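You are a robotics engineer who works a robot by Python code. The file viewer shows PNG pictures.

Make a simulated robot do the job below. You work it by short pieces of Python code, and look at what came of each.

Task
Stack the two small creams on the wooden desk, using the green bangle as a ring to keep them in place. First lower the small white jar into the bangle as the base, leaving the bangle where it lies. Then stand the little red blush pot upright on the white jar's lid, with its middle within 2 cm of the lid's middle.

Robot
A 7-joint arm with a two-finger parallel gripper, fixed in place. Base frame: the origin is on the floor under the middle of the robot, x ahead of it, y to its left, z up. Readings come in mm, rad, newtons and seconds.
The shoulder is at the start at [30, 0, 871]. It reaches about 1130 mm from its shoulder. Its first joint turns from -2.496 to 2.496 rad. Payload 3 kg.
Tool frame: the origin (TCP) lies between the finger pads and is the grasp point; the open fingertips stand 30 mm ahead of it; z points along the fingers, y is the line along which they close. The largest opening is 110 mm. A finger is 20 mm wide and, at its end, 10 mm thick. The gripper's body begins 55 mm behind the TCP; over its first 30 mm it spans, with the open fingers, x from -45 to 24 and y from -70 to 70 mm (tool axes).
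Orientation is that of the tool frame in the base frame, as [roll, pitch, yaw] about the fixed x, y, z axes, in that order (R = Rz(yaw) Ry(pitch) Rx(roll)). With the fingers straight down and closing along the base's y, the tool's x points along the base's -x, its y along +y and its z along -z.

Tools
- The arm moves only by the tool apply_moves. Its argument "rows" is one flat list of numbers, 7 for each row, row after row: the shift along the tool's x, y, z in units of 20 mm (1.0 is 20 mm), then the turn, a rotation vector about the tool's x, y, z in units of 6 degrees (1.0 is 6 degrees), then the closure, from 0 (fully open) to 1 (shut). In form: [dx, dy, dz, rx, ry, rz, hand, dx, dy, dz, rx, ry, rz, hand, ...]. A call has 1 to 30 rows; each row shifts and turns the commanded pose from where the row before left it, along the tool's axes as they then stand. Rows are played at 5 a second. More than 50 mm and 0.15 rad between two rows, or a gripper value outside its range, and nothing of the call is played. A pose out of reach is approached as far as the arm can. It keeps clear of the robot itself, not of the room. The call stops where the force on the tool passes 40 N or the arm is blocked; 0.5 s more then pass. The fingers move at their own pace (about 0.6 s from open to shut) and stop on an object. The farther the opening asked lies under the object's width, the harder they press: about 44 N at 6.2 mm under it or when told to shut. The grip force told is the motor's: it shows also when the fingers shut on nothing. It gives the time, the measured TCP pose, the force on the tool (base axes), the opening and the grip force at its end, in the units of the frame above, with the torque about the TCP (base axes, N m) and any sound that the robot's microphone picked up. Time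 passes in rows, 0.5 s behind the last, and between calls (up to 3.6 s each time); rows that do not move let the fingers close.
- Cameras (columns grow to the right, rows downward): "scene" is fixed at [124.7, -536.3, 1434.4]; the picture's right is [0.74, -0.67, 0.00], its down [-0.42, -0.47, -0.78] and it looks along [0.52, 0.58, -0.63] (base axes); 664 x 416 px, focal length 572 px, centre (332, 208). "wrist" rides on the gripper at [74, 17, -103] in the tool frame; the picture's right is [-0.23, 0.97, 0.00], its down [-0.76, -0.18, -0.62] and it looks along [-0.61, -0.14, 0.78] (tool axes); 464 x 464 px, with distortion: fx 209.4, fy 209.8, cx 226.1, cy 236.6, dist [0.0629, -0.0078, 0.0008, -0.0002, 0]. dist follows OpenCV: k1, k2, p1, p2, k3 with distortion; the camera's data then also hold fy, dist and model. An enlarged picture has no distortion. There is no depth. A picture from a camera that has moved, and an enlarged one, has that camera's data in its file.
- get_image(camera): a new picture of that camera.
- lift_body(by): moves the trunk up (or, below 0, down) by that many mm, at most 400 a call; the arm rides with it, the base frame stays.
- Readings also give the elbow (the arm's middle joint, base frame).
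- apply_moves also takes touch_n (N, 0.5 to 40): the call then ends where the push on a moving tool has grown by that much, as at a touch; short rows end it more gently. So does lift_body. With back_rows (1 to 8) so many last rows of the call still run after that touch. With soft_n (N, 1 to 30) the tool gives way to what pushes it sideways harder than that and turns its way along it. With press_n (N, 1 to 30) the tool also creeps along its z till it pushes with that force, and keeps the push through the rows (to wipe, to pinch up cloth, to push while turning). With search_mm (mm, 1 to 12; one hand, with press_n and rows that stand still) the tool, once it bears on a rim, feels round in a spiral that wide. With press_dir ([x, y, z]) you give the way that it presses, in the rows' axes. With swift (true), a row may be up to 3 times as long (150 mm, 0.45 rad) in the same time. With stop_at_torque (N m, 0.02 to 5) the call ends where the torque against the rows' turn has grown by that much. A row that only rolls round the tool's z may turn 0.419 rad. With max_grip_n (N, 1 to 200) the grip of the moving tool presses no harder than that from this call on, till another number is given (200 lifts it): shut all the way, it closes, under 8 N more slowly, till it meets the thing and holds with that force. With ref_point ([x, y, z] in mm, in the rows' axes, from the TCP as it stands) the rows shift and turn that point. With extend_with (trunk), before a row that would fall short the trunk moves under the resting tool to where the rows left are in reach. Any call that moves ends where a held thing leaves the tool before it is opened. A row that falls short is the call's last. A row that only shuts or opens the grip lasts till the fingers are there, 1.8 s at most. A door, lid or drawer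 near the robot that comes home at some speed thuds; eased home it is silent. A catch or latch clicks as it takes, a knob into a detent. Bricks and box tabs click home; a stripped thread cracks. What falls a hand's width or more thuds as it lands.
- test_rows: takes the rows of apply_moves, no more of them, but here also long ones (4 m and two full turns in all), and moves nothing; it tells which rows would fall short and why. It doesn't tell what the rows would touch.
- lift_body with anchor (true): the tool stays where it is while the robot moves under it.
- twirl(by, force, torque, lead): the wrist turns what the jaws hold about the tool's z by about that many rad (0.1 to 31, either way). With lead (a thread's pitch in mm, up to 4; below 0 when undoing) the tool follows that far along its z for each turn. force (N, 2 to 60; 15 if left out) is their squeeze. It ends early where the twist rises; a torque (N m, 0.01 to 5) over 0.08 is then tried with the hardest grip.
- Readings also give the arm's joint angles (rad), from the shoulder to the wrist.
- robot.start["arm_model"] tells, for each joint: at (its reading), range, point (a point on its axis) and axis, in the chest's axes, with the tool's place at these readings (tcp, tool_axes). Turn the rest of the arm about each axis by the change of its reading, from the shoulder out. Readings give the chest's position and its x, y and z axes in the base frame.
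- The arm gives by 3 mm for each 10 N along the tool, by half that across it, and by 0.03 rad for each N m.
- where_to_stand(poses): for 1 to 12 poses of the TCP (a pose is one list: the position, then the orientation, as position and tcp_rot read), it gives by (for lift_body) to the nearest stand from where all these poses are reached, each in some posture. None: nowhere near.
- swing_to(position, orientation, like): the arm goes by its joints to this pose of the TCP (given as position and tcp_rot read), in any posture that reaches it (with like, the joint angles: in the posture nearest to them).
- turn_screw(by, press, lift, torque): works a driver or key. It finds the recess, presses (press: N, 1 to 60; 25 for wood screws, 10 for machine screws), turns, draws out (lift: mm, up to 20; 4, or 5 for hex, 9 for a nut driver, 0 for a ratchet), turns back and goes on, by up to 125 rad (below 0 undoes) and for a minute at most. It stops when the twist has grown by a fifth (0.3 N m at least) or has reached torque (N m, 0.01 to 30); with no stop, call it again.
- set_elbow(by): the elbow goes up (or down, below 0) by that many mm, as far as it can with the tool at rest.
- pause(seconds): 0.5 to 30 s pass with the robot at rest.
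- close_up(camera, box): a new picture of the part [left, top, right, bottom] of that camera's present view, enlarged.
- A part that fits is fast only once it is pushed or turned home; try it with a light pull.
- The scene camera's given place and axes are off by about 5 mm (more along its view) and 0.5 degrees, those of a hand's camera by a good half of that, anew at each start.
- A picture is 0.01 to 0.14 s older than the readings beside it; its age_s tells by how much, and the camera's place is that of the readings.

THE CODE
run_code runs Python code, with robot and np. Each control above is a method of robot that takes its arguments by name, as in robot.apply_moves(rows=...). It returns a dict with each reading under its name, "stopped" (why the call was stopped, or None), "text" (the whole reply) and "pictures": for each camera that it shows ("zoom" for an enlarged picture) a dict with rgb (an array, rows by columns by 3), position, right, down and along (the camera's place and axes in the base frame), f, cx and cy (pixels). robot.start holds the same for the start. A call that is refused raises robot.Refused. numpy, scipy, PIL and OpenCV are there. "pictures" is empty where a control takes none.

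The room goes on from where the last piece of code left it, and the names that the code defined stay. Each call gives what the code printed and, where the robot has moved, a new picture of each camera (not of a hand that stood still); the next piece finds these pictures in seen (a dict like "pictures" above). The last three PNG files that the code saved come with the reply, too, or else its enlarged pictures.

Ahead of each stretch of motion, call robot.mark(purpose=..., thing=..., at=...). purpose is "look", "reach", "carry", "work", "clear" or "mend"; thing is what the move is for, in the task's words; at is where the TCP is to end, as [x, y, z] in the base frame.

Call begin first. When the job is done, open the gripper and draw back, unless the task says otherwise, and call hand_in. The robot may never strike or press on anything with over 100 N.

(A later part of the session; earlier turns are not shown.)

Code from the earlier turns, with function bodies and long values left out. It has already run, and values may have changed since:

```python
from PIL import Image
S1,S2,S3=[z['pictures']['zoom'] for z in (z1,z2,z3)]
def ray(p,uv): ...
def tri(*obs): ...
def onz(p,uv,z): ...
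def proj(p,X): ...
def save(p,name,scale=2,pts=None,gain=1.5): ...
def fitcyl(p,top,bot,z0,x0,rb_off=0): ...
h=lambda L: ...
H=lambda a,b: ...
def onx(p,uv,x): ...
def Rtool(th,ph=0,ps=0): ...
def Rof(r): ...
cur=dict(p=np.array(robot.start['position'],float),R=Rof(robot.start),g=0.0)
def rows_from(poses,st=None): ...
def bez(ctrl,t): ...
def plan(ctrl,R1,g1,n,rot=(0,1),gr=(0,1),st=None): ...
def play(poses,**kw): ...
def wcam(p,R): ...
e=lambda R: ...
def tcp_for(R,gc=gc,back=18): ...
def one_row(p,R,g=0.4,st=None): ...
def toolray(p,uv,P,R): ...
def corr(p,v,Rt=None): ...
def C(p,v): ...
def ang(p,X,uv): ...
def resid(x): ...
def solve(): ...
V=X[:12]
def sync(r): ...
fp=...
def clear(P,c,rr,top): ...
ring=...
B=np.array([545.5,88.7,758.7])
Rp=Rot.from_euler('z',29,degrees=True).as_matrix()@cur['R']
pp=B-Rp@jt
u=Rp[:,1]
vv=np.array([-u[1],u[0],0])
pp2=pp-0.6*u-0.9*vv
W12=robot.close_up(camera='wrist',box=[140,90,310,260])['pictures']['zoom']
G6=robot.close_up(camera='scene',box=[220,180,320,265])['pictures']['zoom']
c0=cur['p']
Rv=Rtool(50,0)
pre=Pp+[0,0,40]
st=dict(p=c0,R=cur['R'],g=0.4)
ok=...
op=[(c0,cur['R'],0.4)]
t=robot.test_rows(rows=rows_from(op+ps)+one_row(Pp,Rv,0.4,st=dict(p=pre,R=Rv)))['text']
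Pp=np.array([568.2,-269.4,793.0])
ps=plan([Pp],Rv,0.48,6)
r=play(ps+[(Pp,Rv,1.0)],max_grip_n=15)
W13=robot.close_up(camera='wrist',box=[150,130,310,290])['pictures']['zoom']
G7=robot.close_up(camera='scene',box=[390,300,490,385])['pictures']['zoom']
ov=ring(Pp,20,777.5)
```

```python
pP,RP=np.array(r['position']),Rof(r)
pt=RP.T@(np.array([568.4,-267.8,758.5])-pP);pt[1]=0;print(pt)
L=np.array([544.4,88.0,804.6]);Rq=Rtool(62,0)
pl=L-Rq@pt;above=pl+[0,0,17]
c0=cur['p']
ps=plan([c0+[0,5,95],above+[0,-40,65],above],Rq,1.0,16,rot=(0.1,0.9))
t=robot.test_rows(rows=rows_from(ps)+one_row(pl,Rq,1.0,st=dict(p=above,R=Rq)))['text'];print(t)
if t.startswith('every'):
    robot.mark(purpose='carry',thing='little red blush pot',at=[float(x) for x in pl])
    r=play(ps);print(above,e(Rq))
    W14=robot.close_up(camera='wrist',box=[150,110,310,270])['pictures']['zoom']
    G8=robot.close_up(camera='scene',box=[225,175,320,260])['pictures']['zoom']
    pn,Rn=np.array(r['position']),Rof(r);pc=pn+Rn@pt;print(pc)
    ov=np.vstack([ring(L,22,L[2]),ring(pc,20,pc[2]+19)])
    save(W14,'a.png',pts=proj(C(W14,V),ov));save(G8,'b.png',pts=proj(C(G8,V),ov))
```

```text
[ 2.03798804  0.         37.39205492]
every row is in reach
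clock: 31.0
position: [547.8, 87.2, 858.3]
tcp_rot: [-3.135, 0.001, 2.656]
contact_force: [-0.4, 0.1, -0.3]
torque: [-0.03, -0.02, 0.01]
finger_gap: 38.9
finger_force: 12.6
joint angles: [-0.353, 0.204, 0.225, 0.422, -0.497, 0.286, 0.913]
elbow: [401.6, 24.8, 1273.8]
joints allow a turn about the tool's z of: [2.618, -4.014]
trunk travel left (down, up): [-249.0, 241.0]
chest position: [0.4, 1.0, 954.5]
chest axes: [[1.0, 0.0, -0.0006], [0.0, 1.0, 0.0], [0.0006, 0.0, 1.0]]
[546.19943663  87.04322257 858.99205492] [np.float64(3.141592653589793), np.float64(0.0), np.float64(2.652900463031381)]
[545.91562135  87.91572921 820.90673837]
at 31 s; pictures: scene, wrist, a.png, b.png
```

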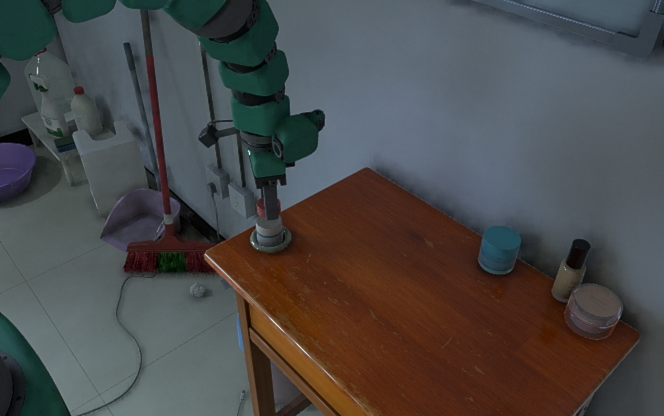

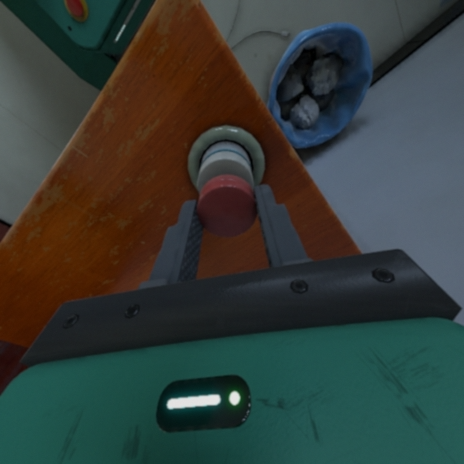

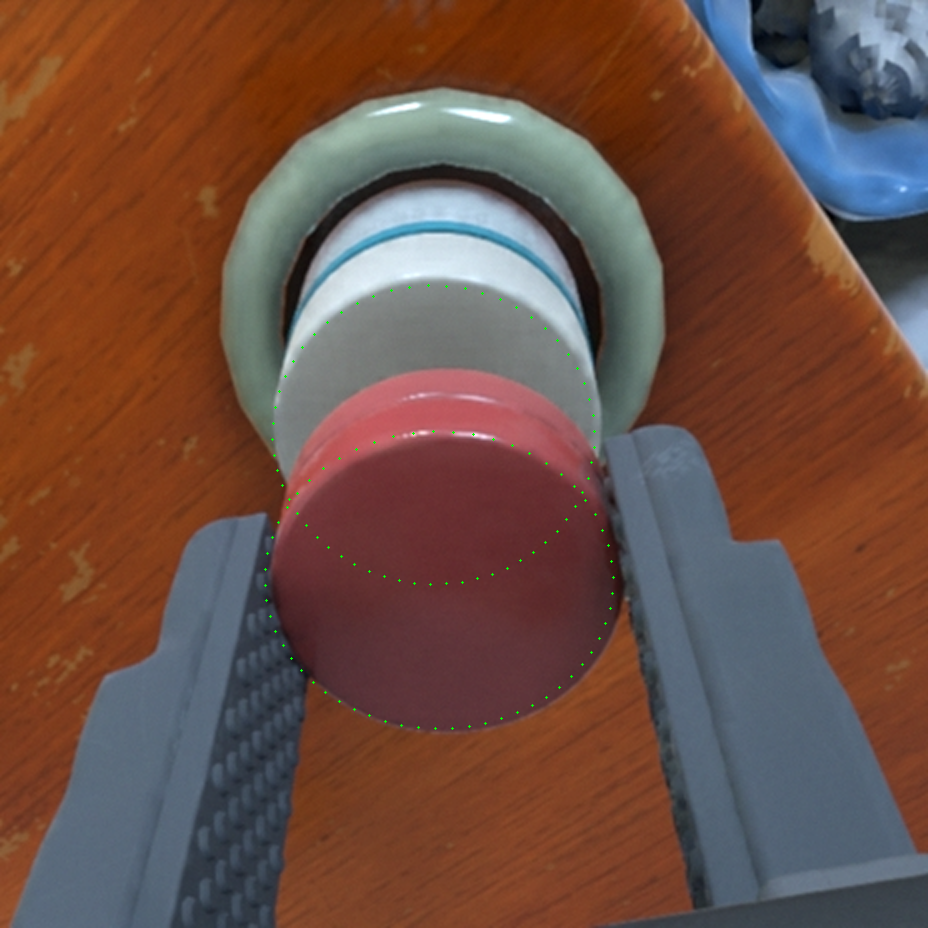

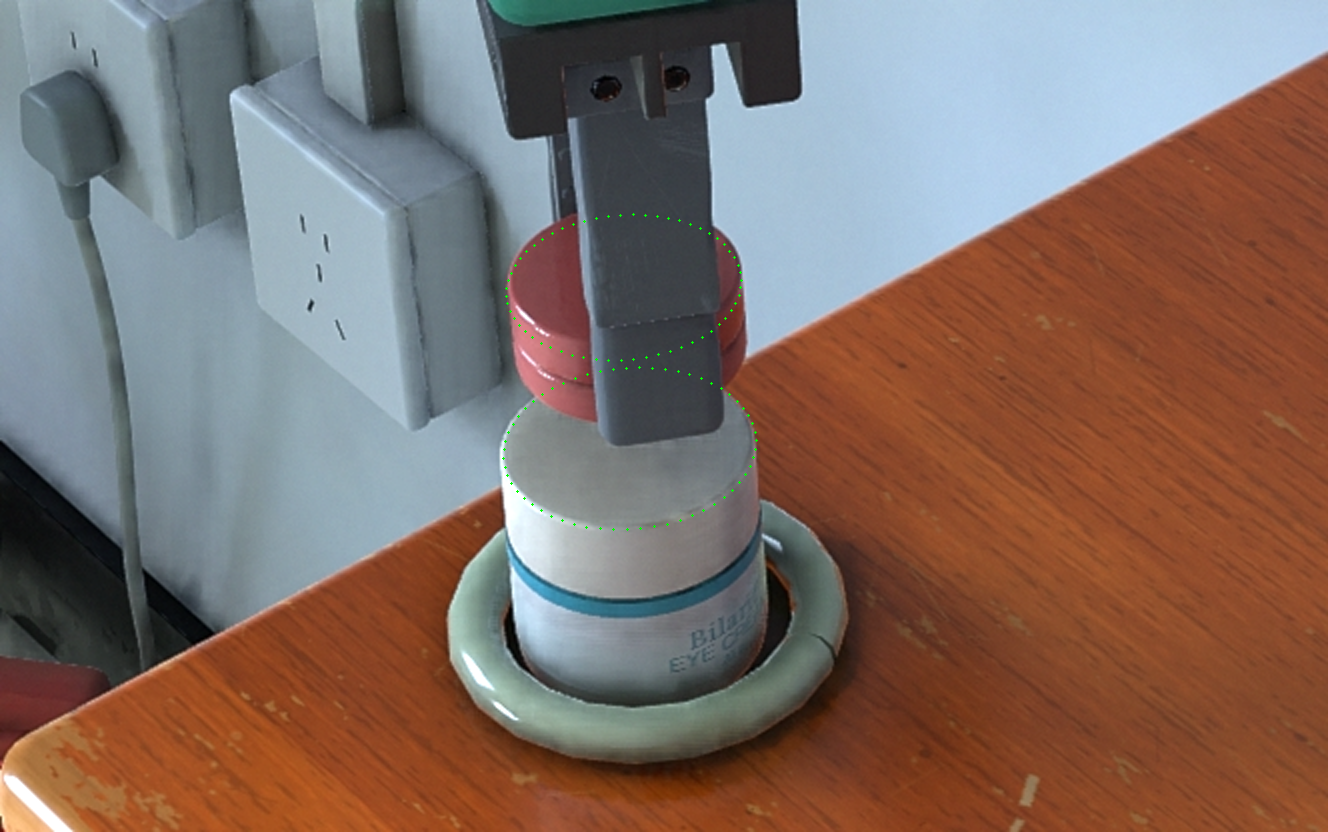

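```python
pl2=pl+[-1.7,0.2,0]
robot.mark(purpose='carry',thing='little red blush pot',at=[float(x) for x in pl])
ps=[(pl2+[0,0,dz],Rq,1.0) for dz in (13,9,6,3.5,2,1,0,-1,-2,-3,-4)]
r=play(ps,touch_n=3)
W14=robot.close_up(camera='wrist',box=[150,110,310,270])['pictures']['zoom']
G8=robot.close_up(camera='scene',box=[225,175,320,260])['pictures']['zoom']
save(W14,'a.png');save(G8,'b.png')
```

```text
clock: 33.5
position: [545.6, 88.2, 839.8]
tcp_rot: [-3.135, -0.001, 2.656]
contact_force: [-0.7, 0.1, 1.1]
torque: [0.04, 0.0, 0.0]
finger_gap: 38.9
finger_force: 13.3
joint angles: [-0.342, 0.215, 0.218, 0.429, -0.497, 0.269, 0.918]
elbow: [407.1, 26.6, 1262.8]
joints allow a turn about the tool's z of: [2.618, -4.014]
trunk travel left (down, up): [-249.0, 241.0]
chest position: [0.3, 1.0, 954.5]
chest axes: [[1.0, 0.0, -0.0005], [0.0, 1.0, 0.0], [0.0005, 0.0, 1.0]]
stopped in row 10: the force on the tool changed by as much as was asked; the commanded pose now lies on the row's line, as far along as the tool got
at 34 s; pictures: scene, wrist, a.png, b.png
```

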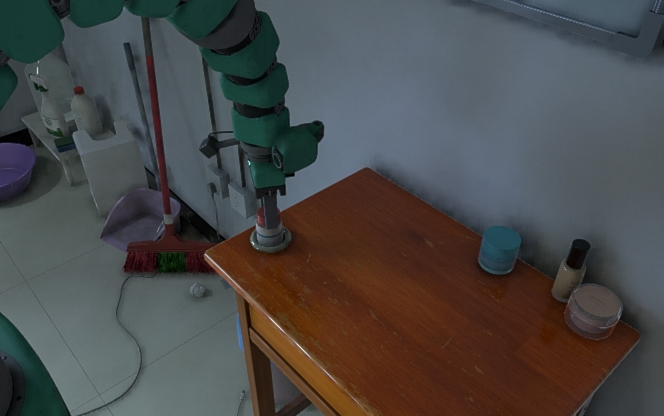

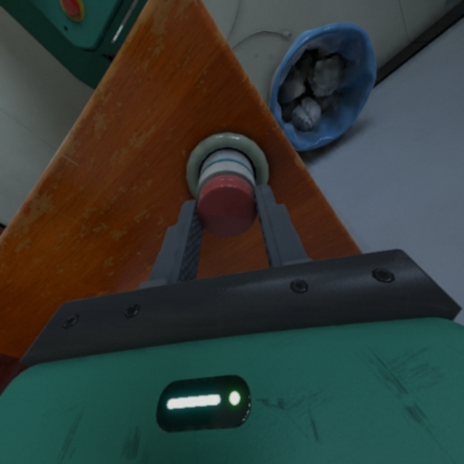

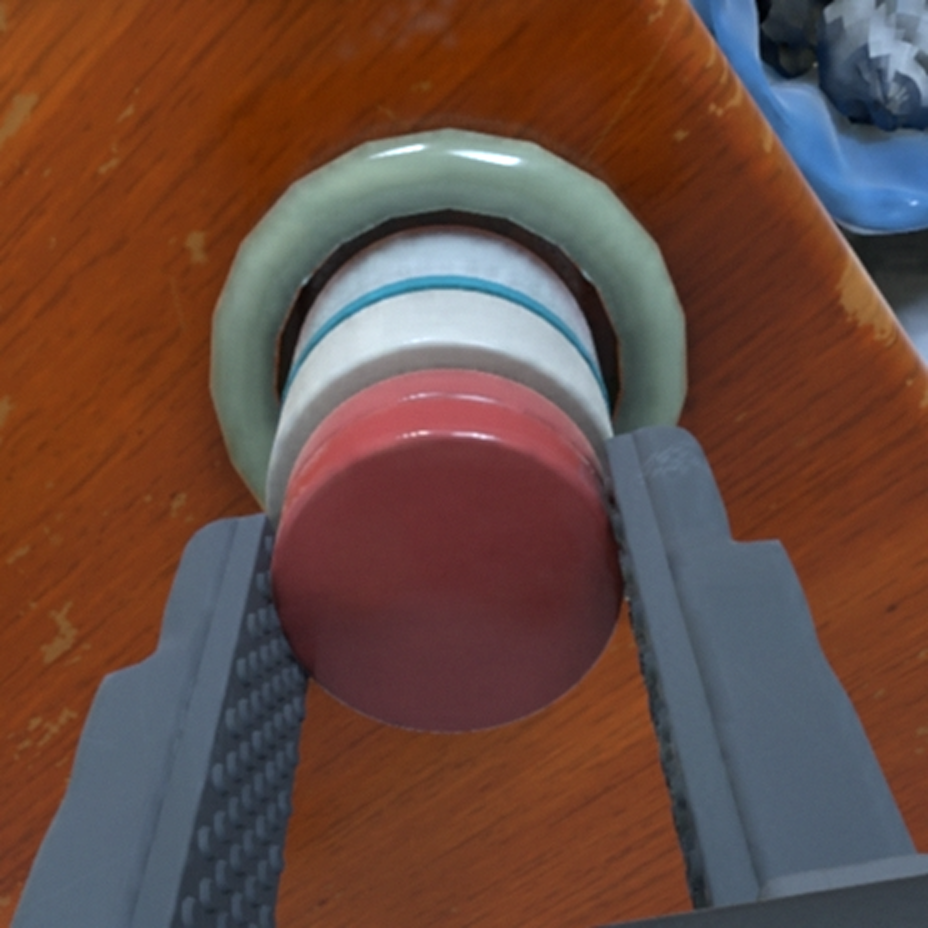

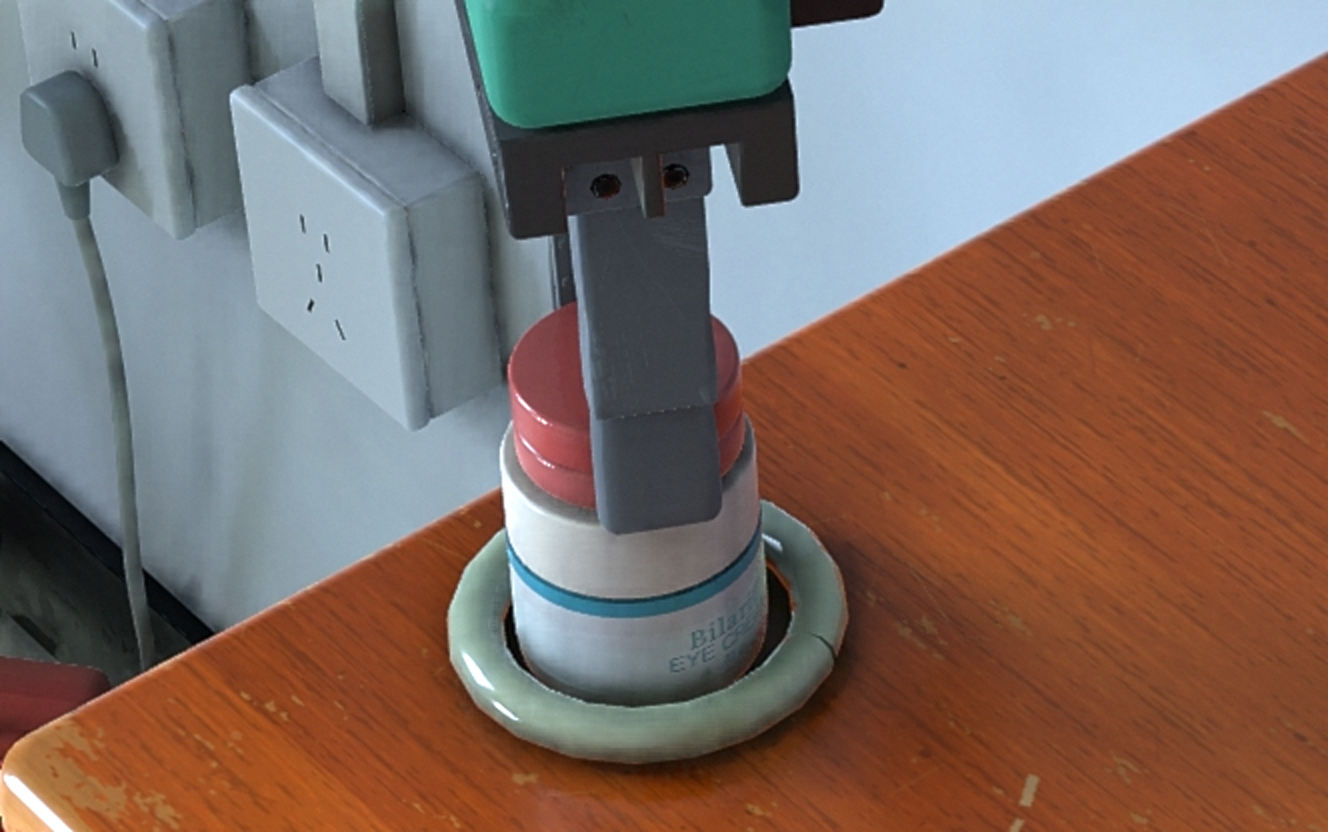

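```python
sync(r);c0=cur['p'].copy();end=c0+[0,0,140]
robot.mark(purpose='clear',thing='little red blush pot',at=[float(x) for x in end])
ps=[(c0,cur['R'],0.4)]+plan([end],cur['R'],0.0,8,gr=(0,0.6),st=dict(p=c0,R=cur['R'],g=0.4))
r=play(ps)
W15=robot.close_up(camera='wrist',box=[170,80,280,190])['pictures']['zoom']
G9=robot.close_up(camera='scene',box=[225,185,320,260])['pictures']['zoom']
S1b=robot.close_up(camera='scene',box=[460,210,640,350])['pictures']['zoom']
ov=np.vstack([ring(L,20,L[2]+18.5),ring(B,31,763.7)])
save(W15,'a.png',pts=proj(C(W15,V),ov));save(G9,'b.png',pts=proj(C(G9,V),ov))
Image.fromarray(np.vstack([S1['rgb'],S1b['rgb']])).save('c.png')
```

```text
clock: 36.0
position: [545.6, 87.6, 980.6]
tcp_rot: [-3.14, 0.004, 2.654]
contact_force: [-0.5, -0.8, -0.7]
torque: [-0.02, 0.0, -0.03]
finger_gap: 110.1
finger_force: 0.1
joint angles: [-0.394, 0.147, 0.222, 0.377, -0.436, 0.394, 0.855]
elbow: [353.8, 15.0, 1343.8]
joints allow a turn about the tool's z of: [2.443, -4.014]
trunk travel left (down, up): [-249.0, 241.0]
chest position: [0.3, 1.1, 954.5]
chest axes: [[1.0, 0.0, -0.0005], [0.0, 1.0, -0.0001], [0.0005, 0.0001, 1.0]]
at 36 s; pictures: scene, wrist, a.png, b.png, c.png
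```

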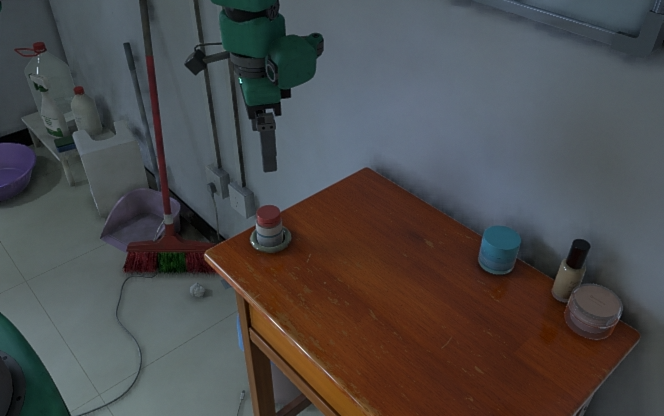

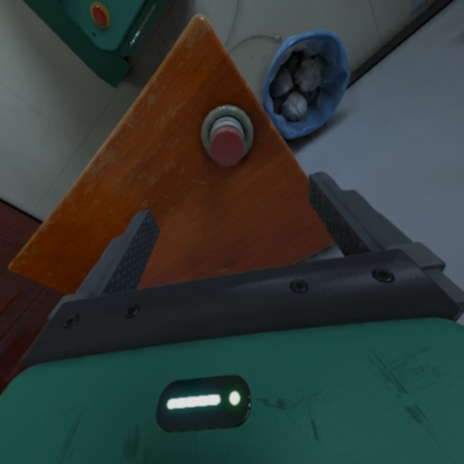

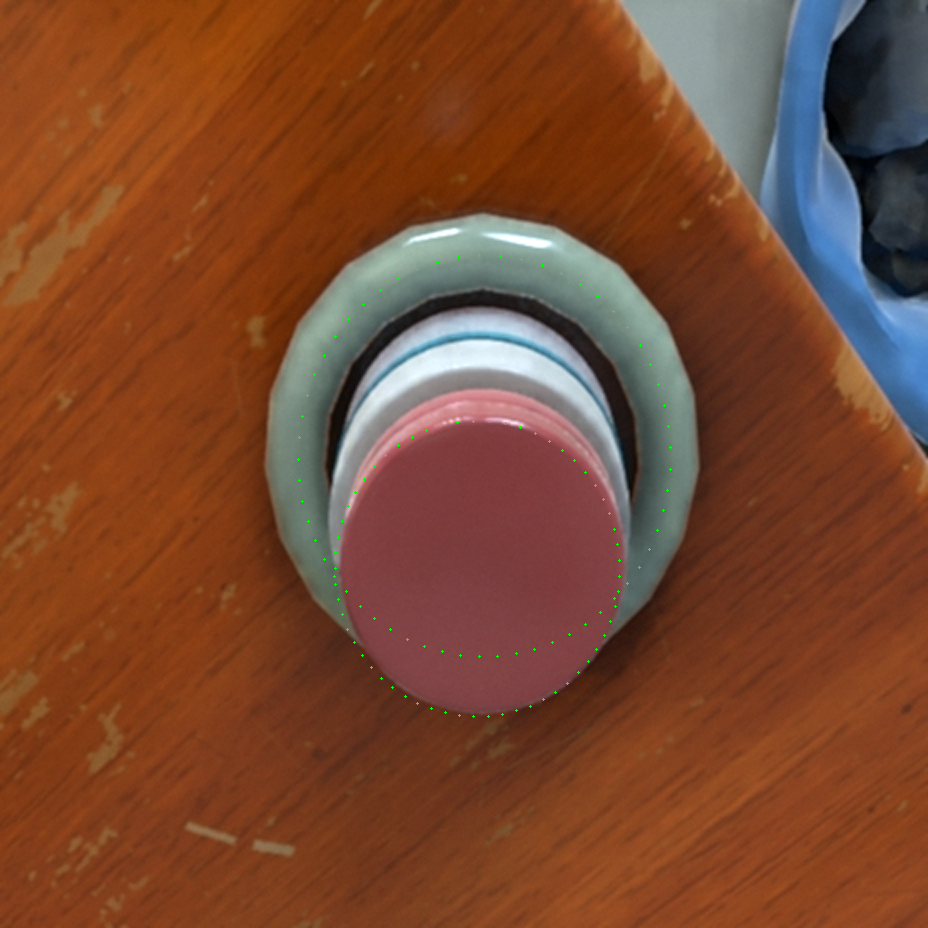

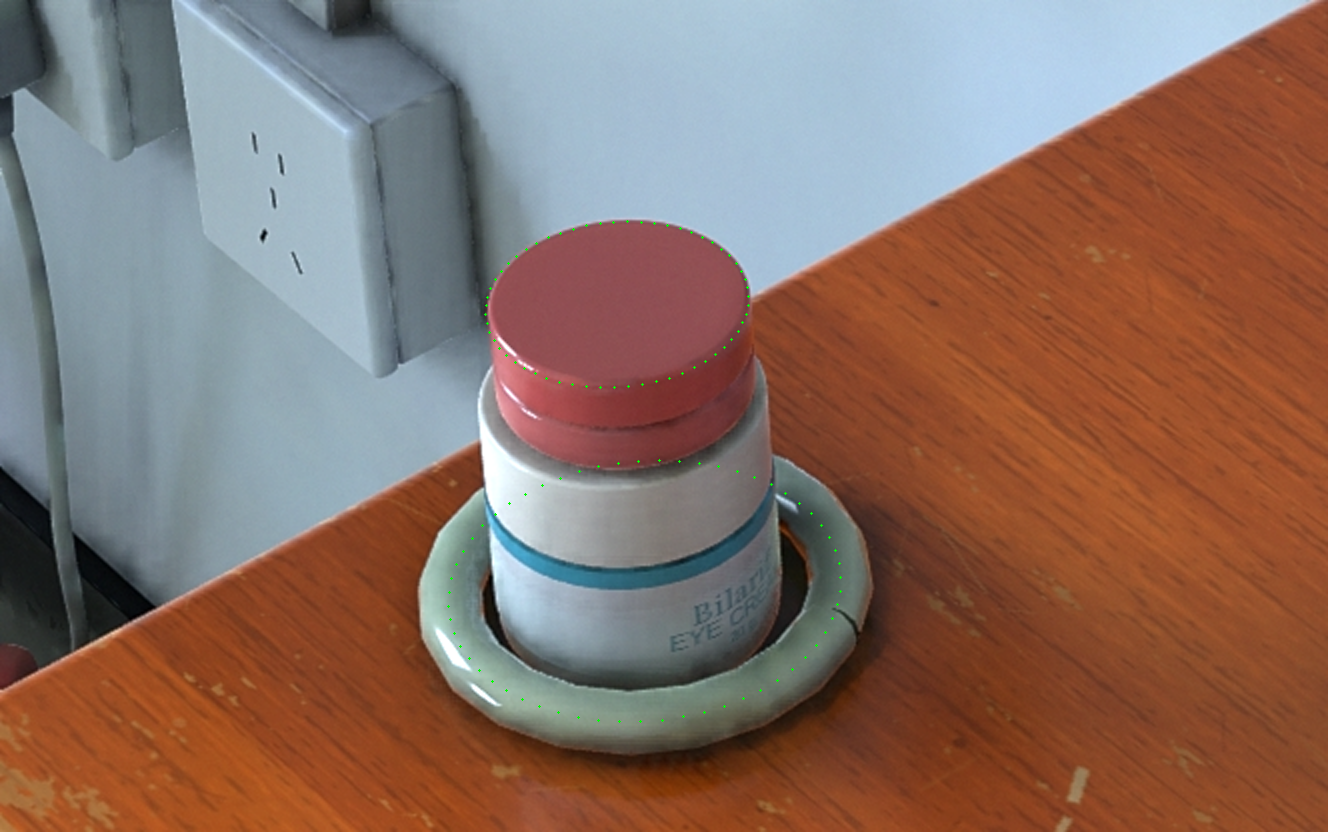

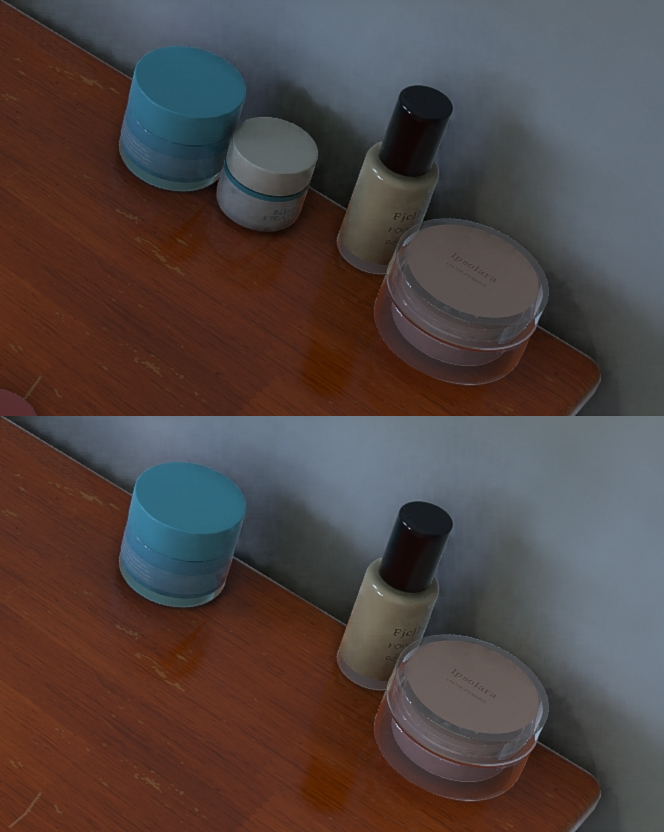

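Request:
hand_in()

```text
Handed in.
```

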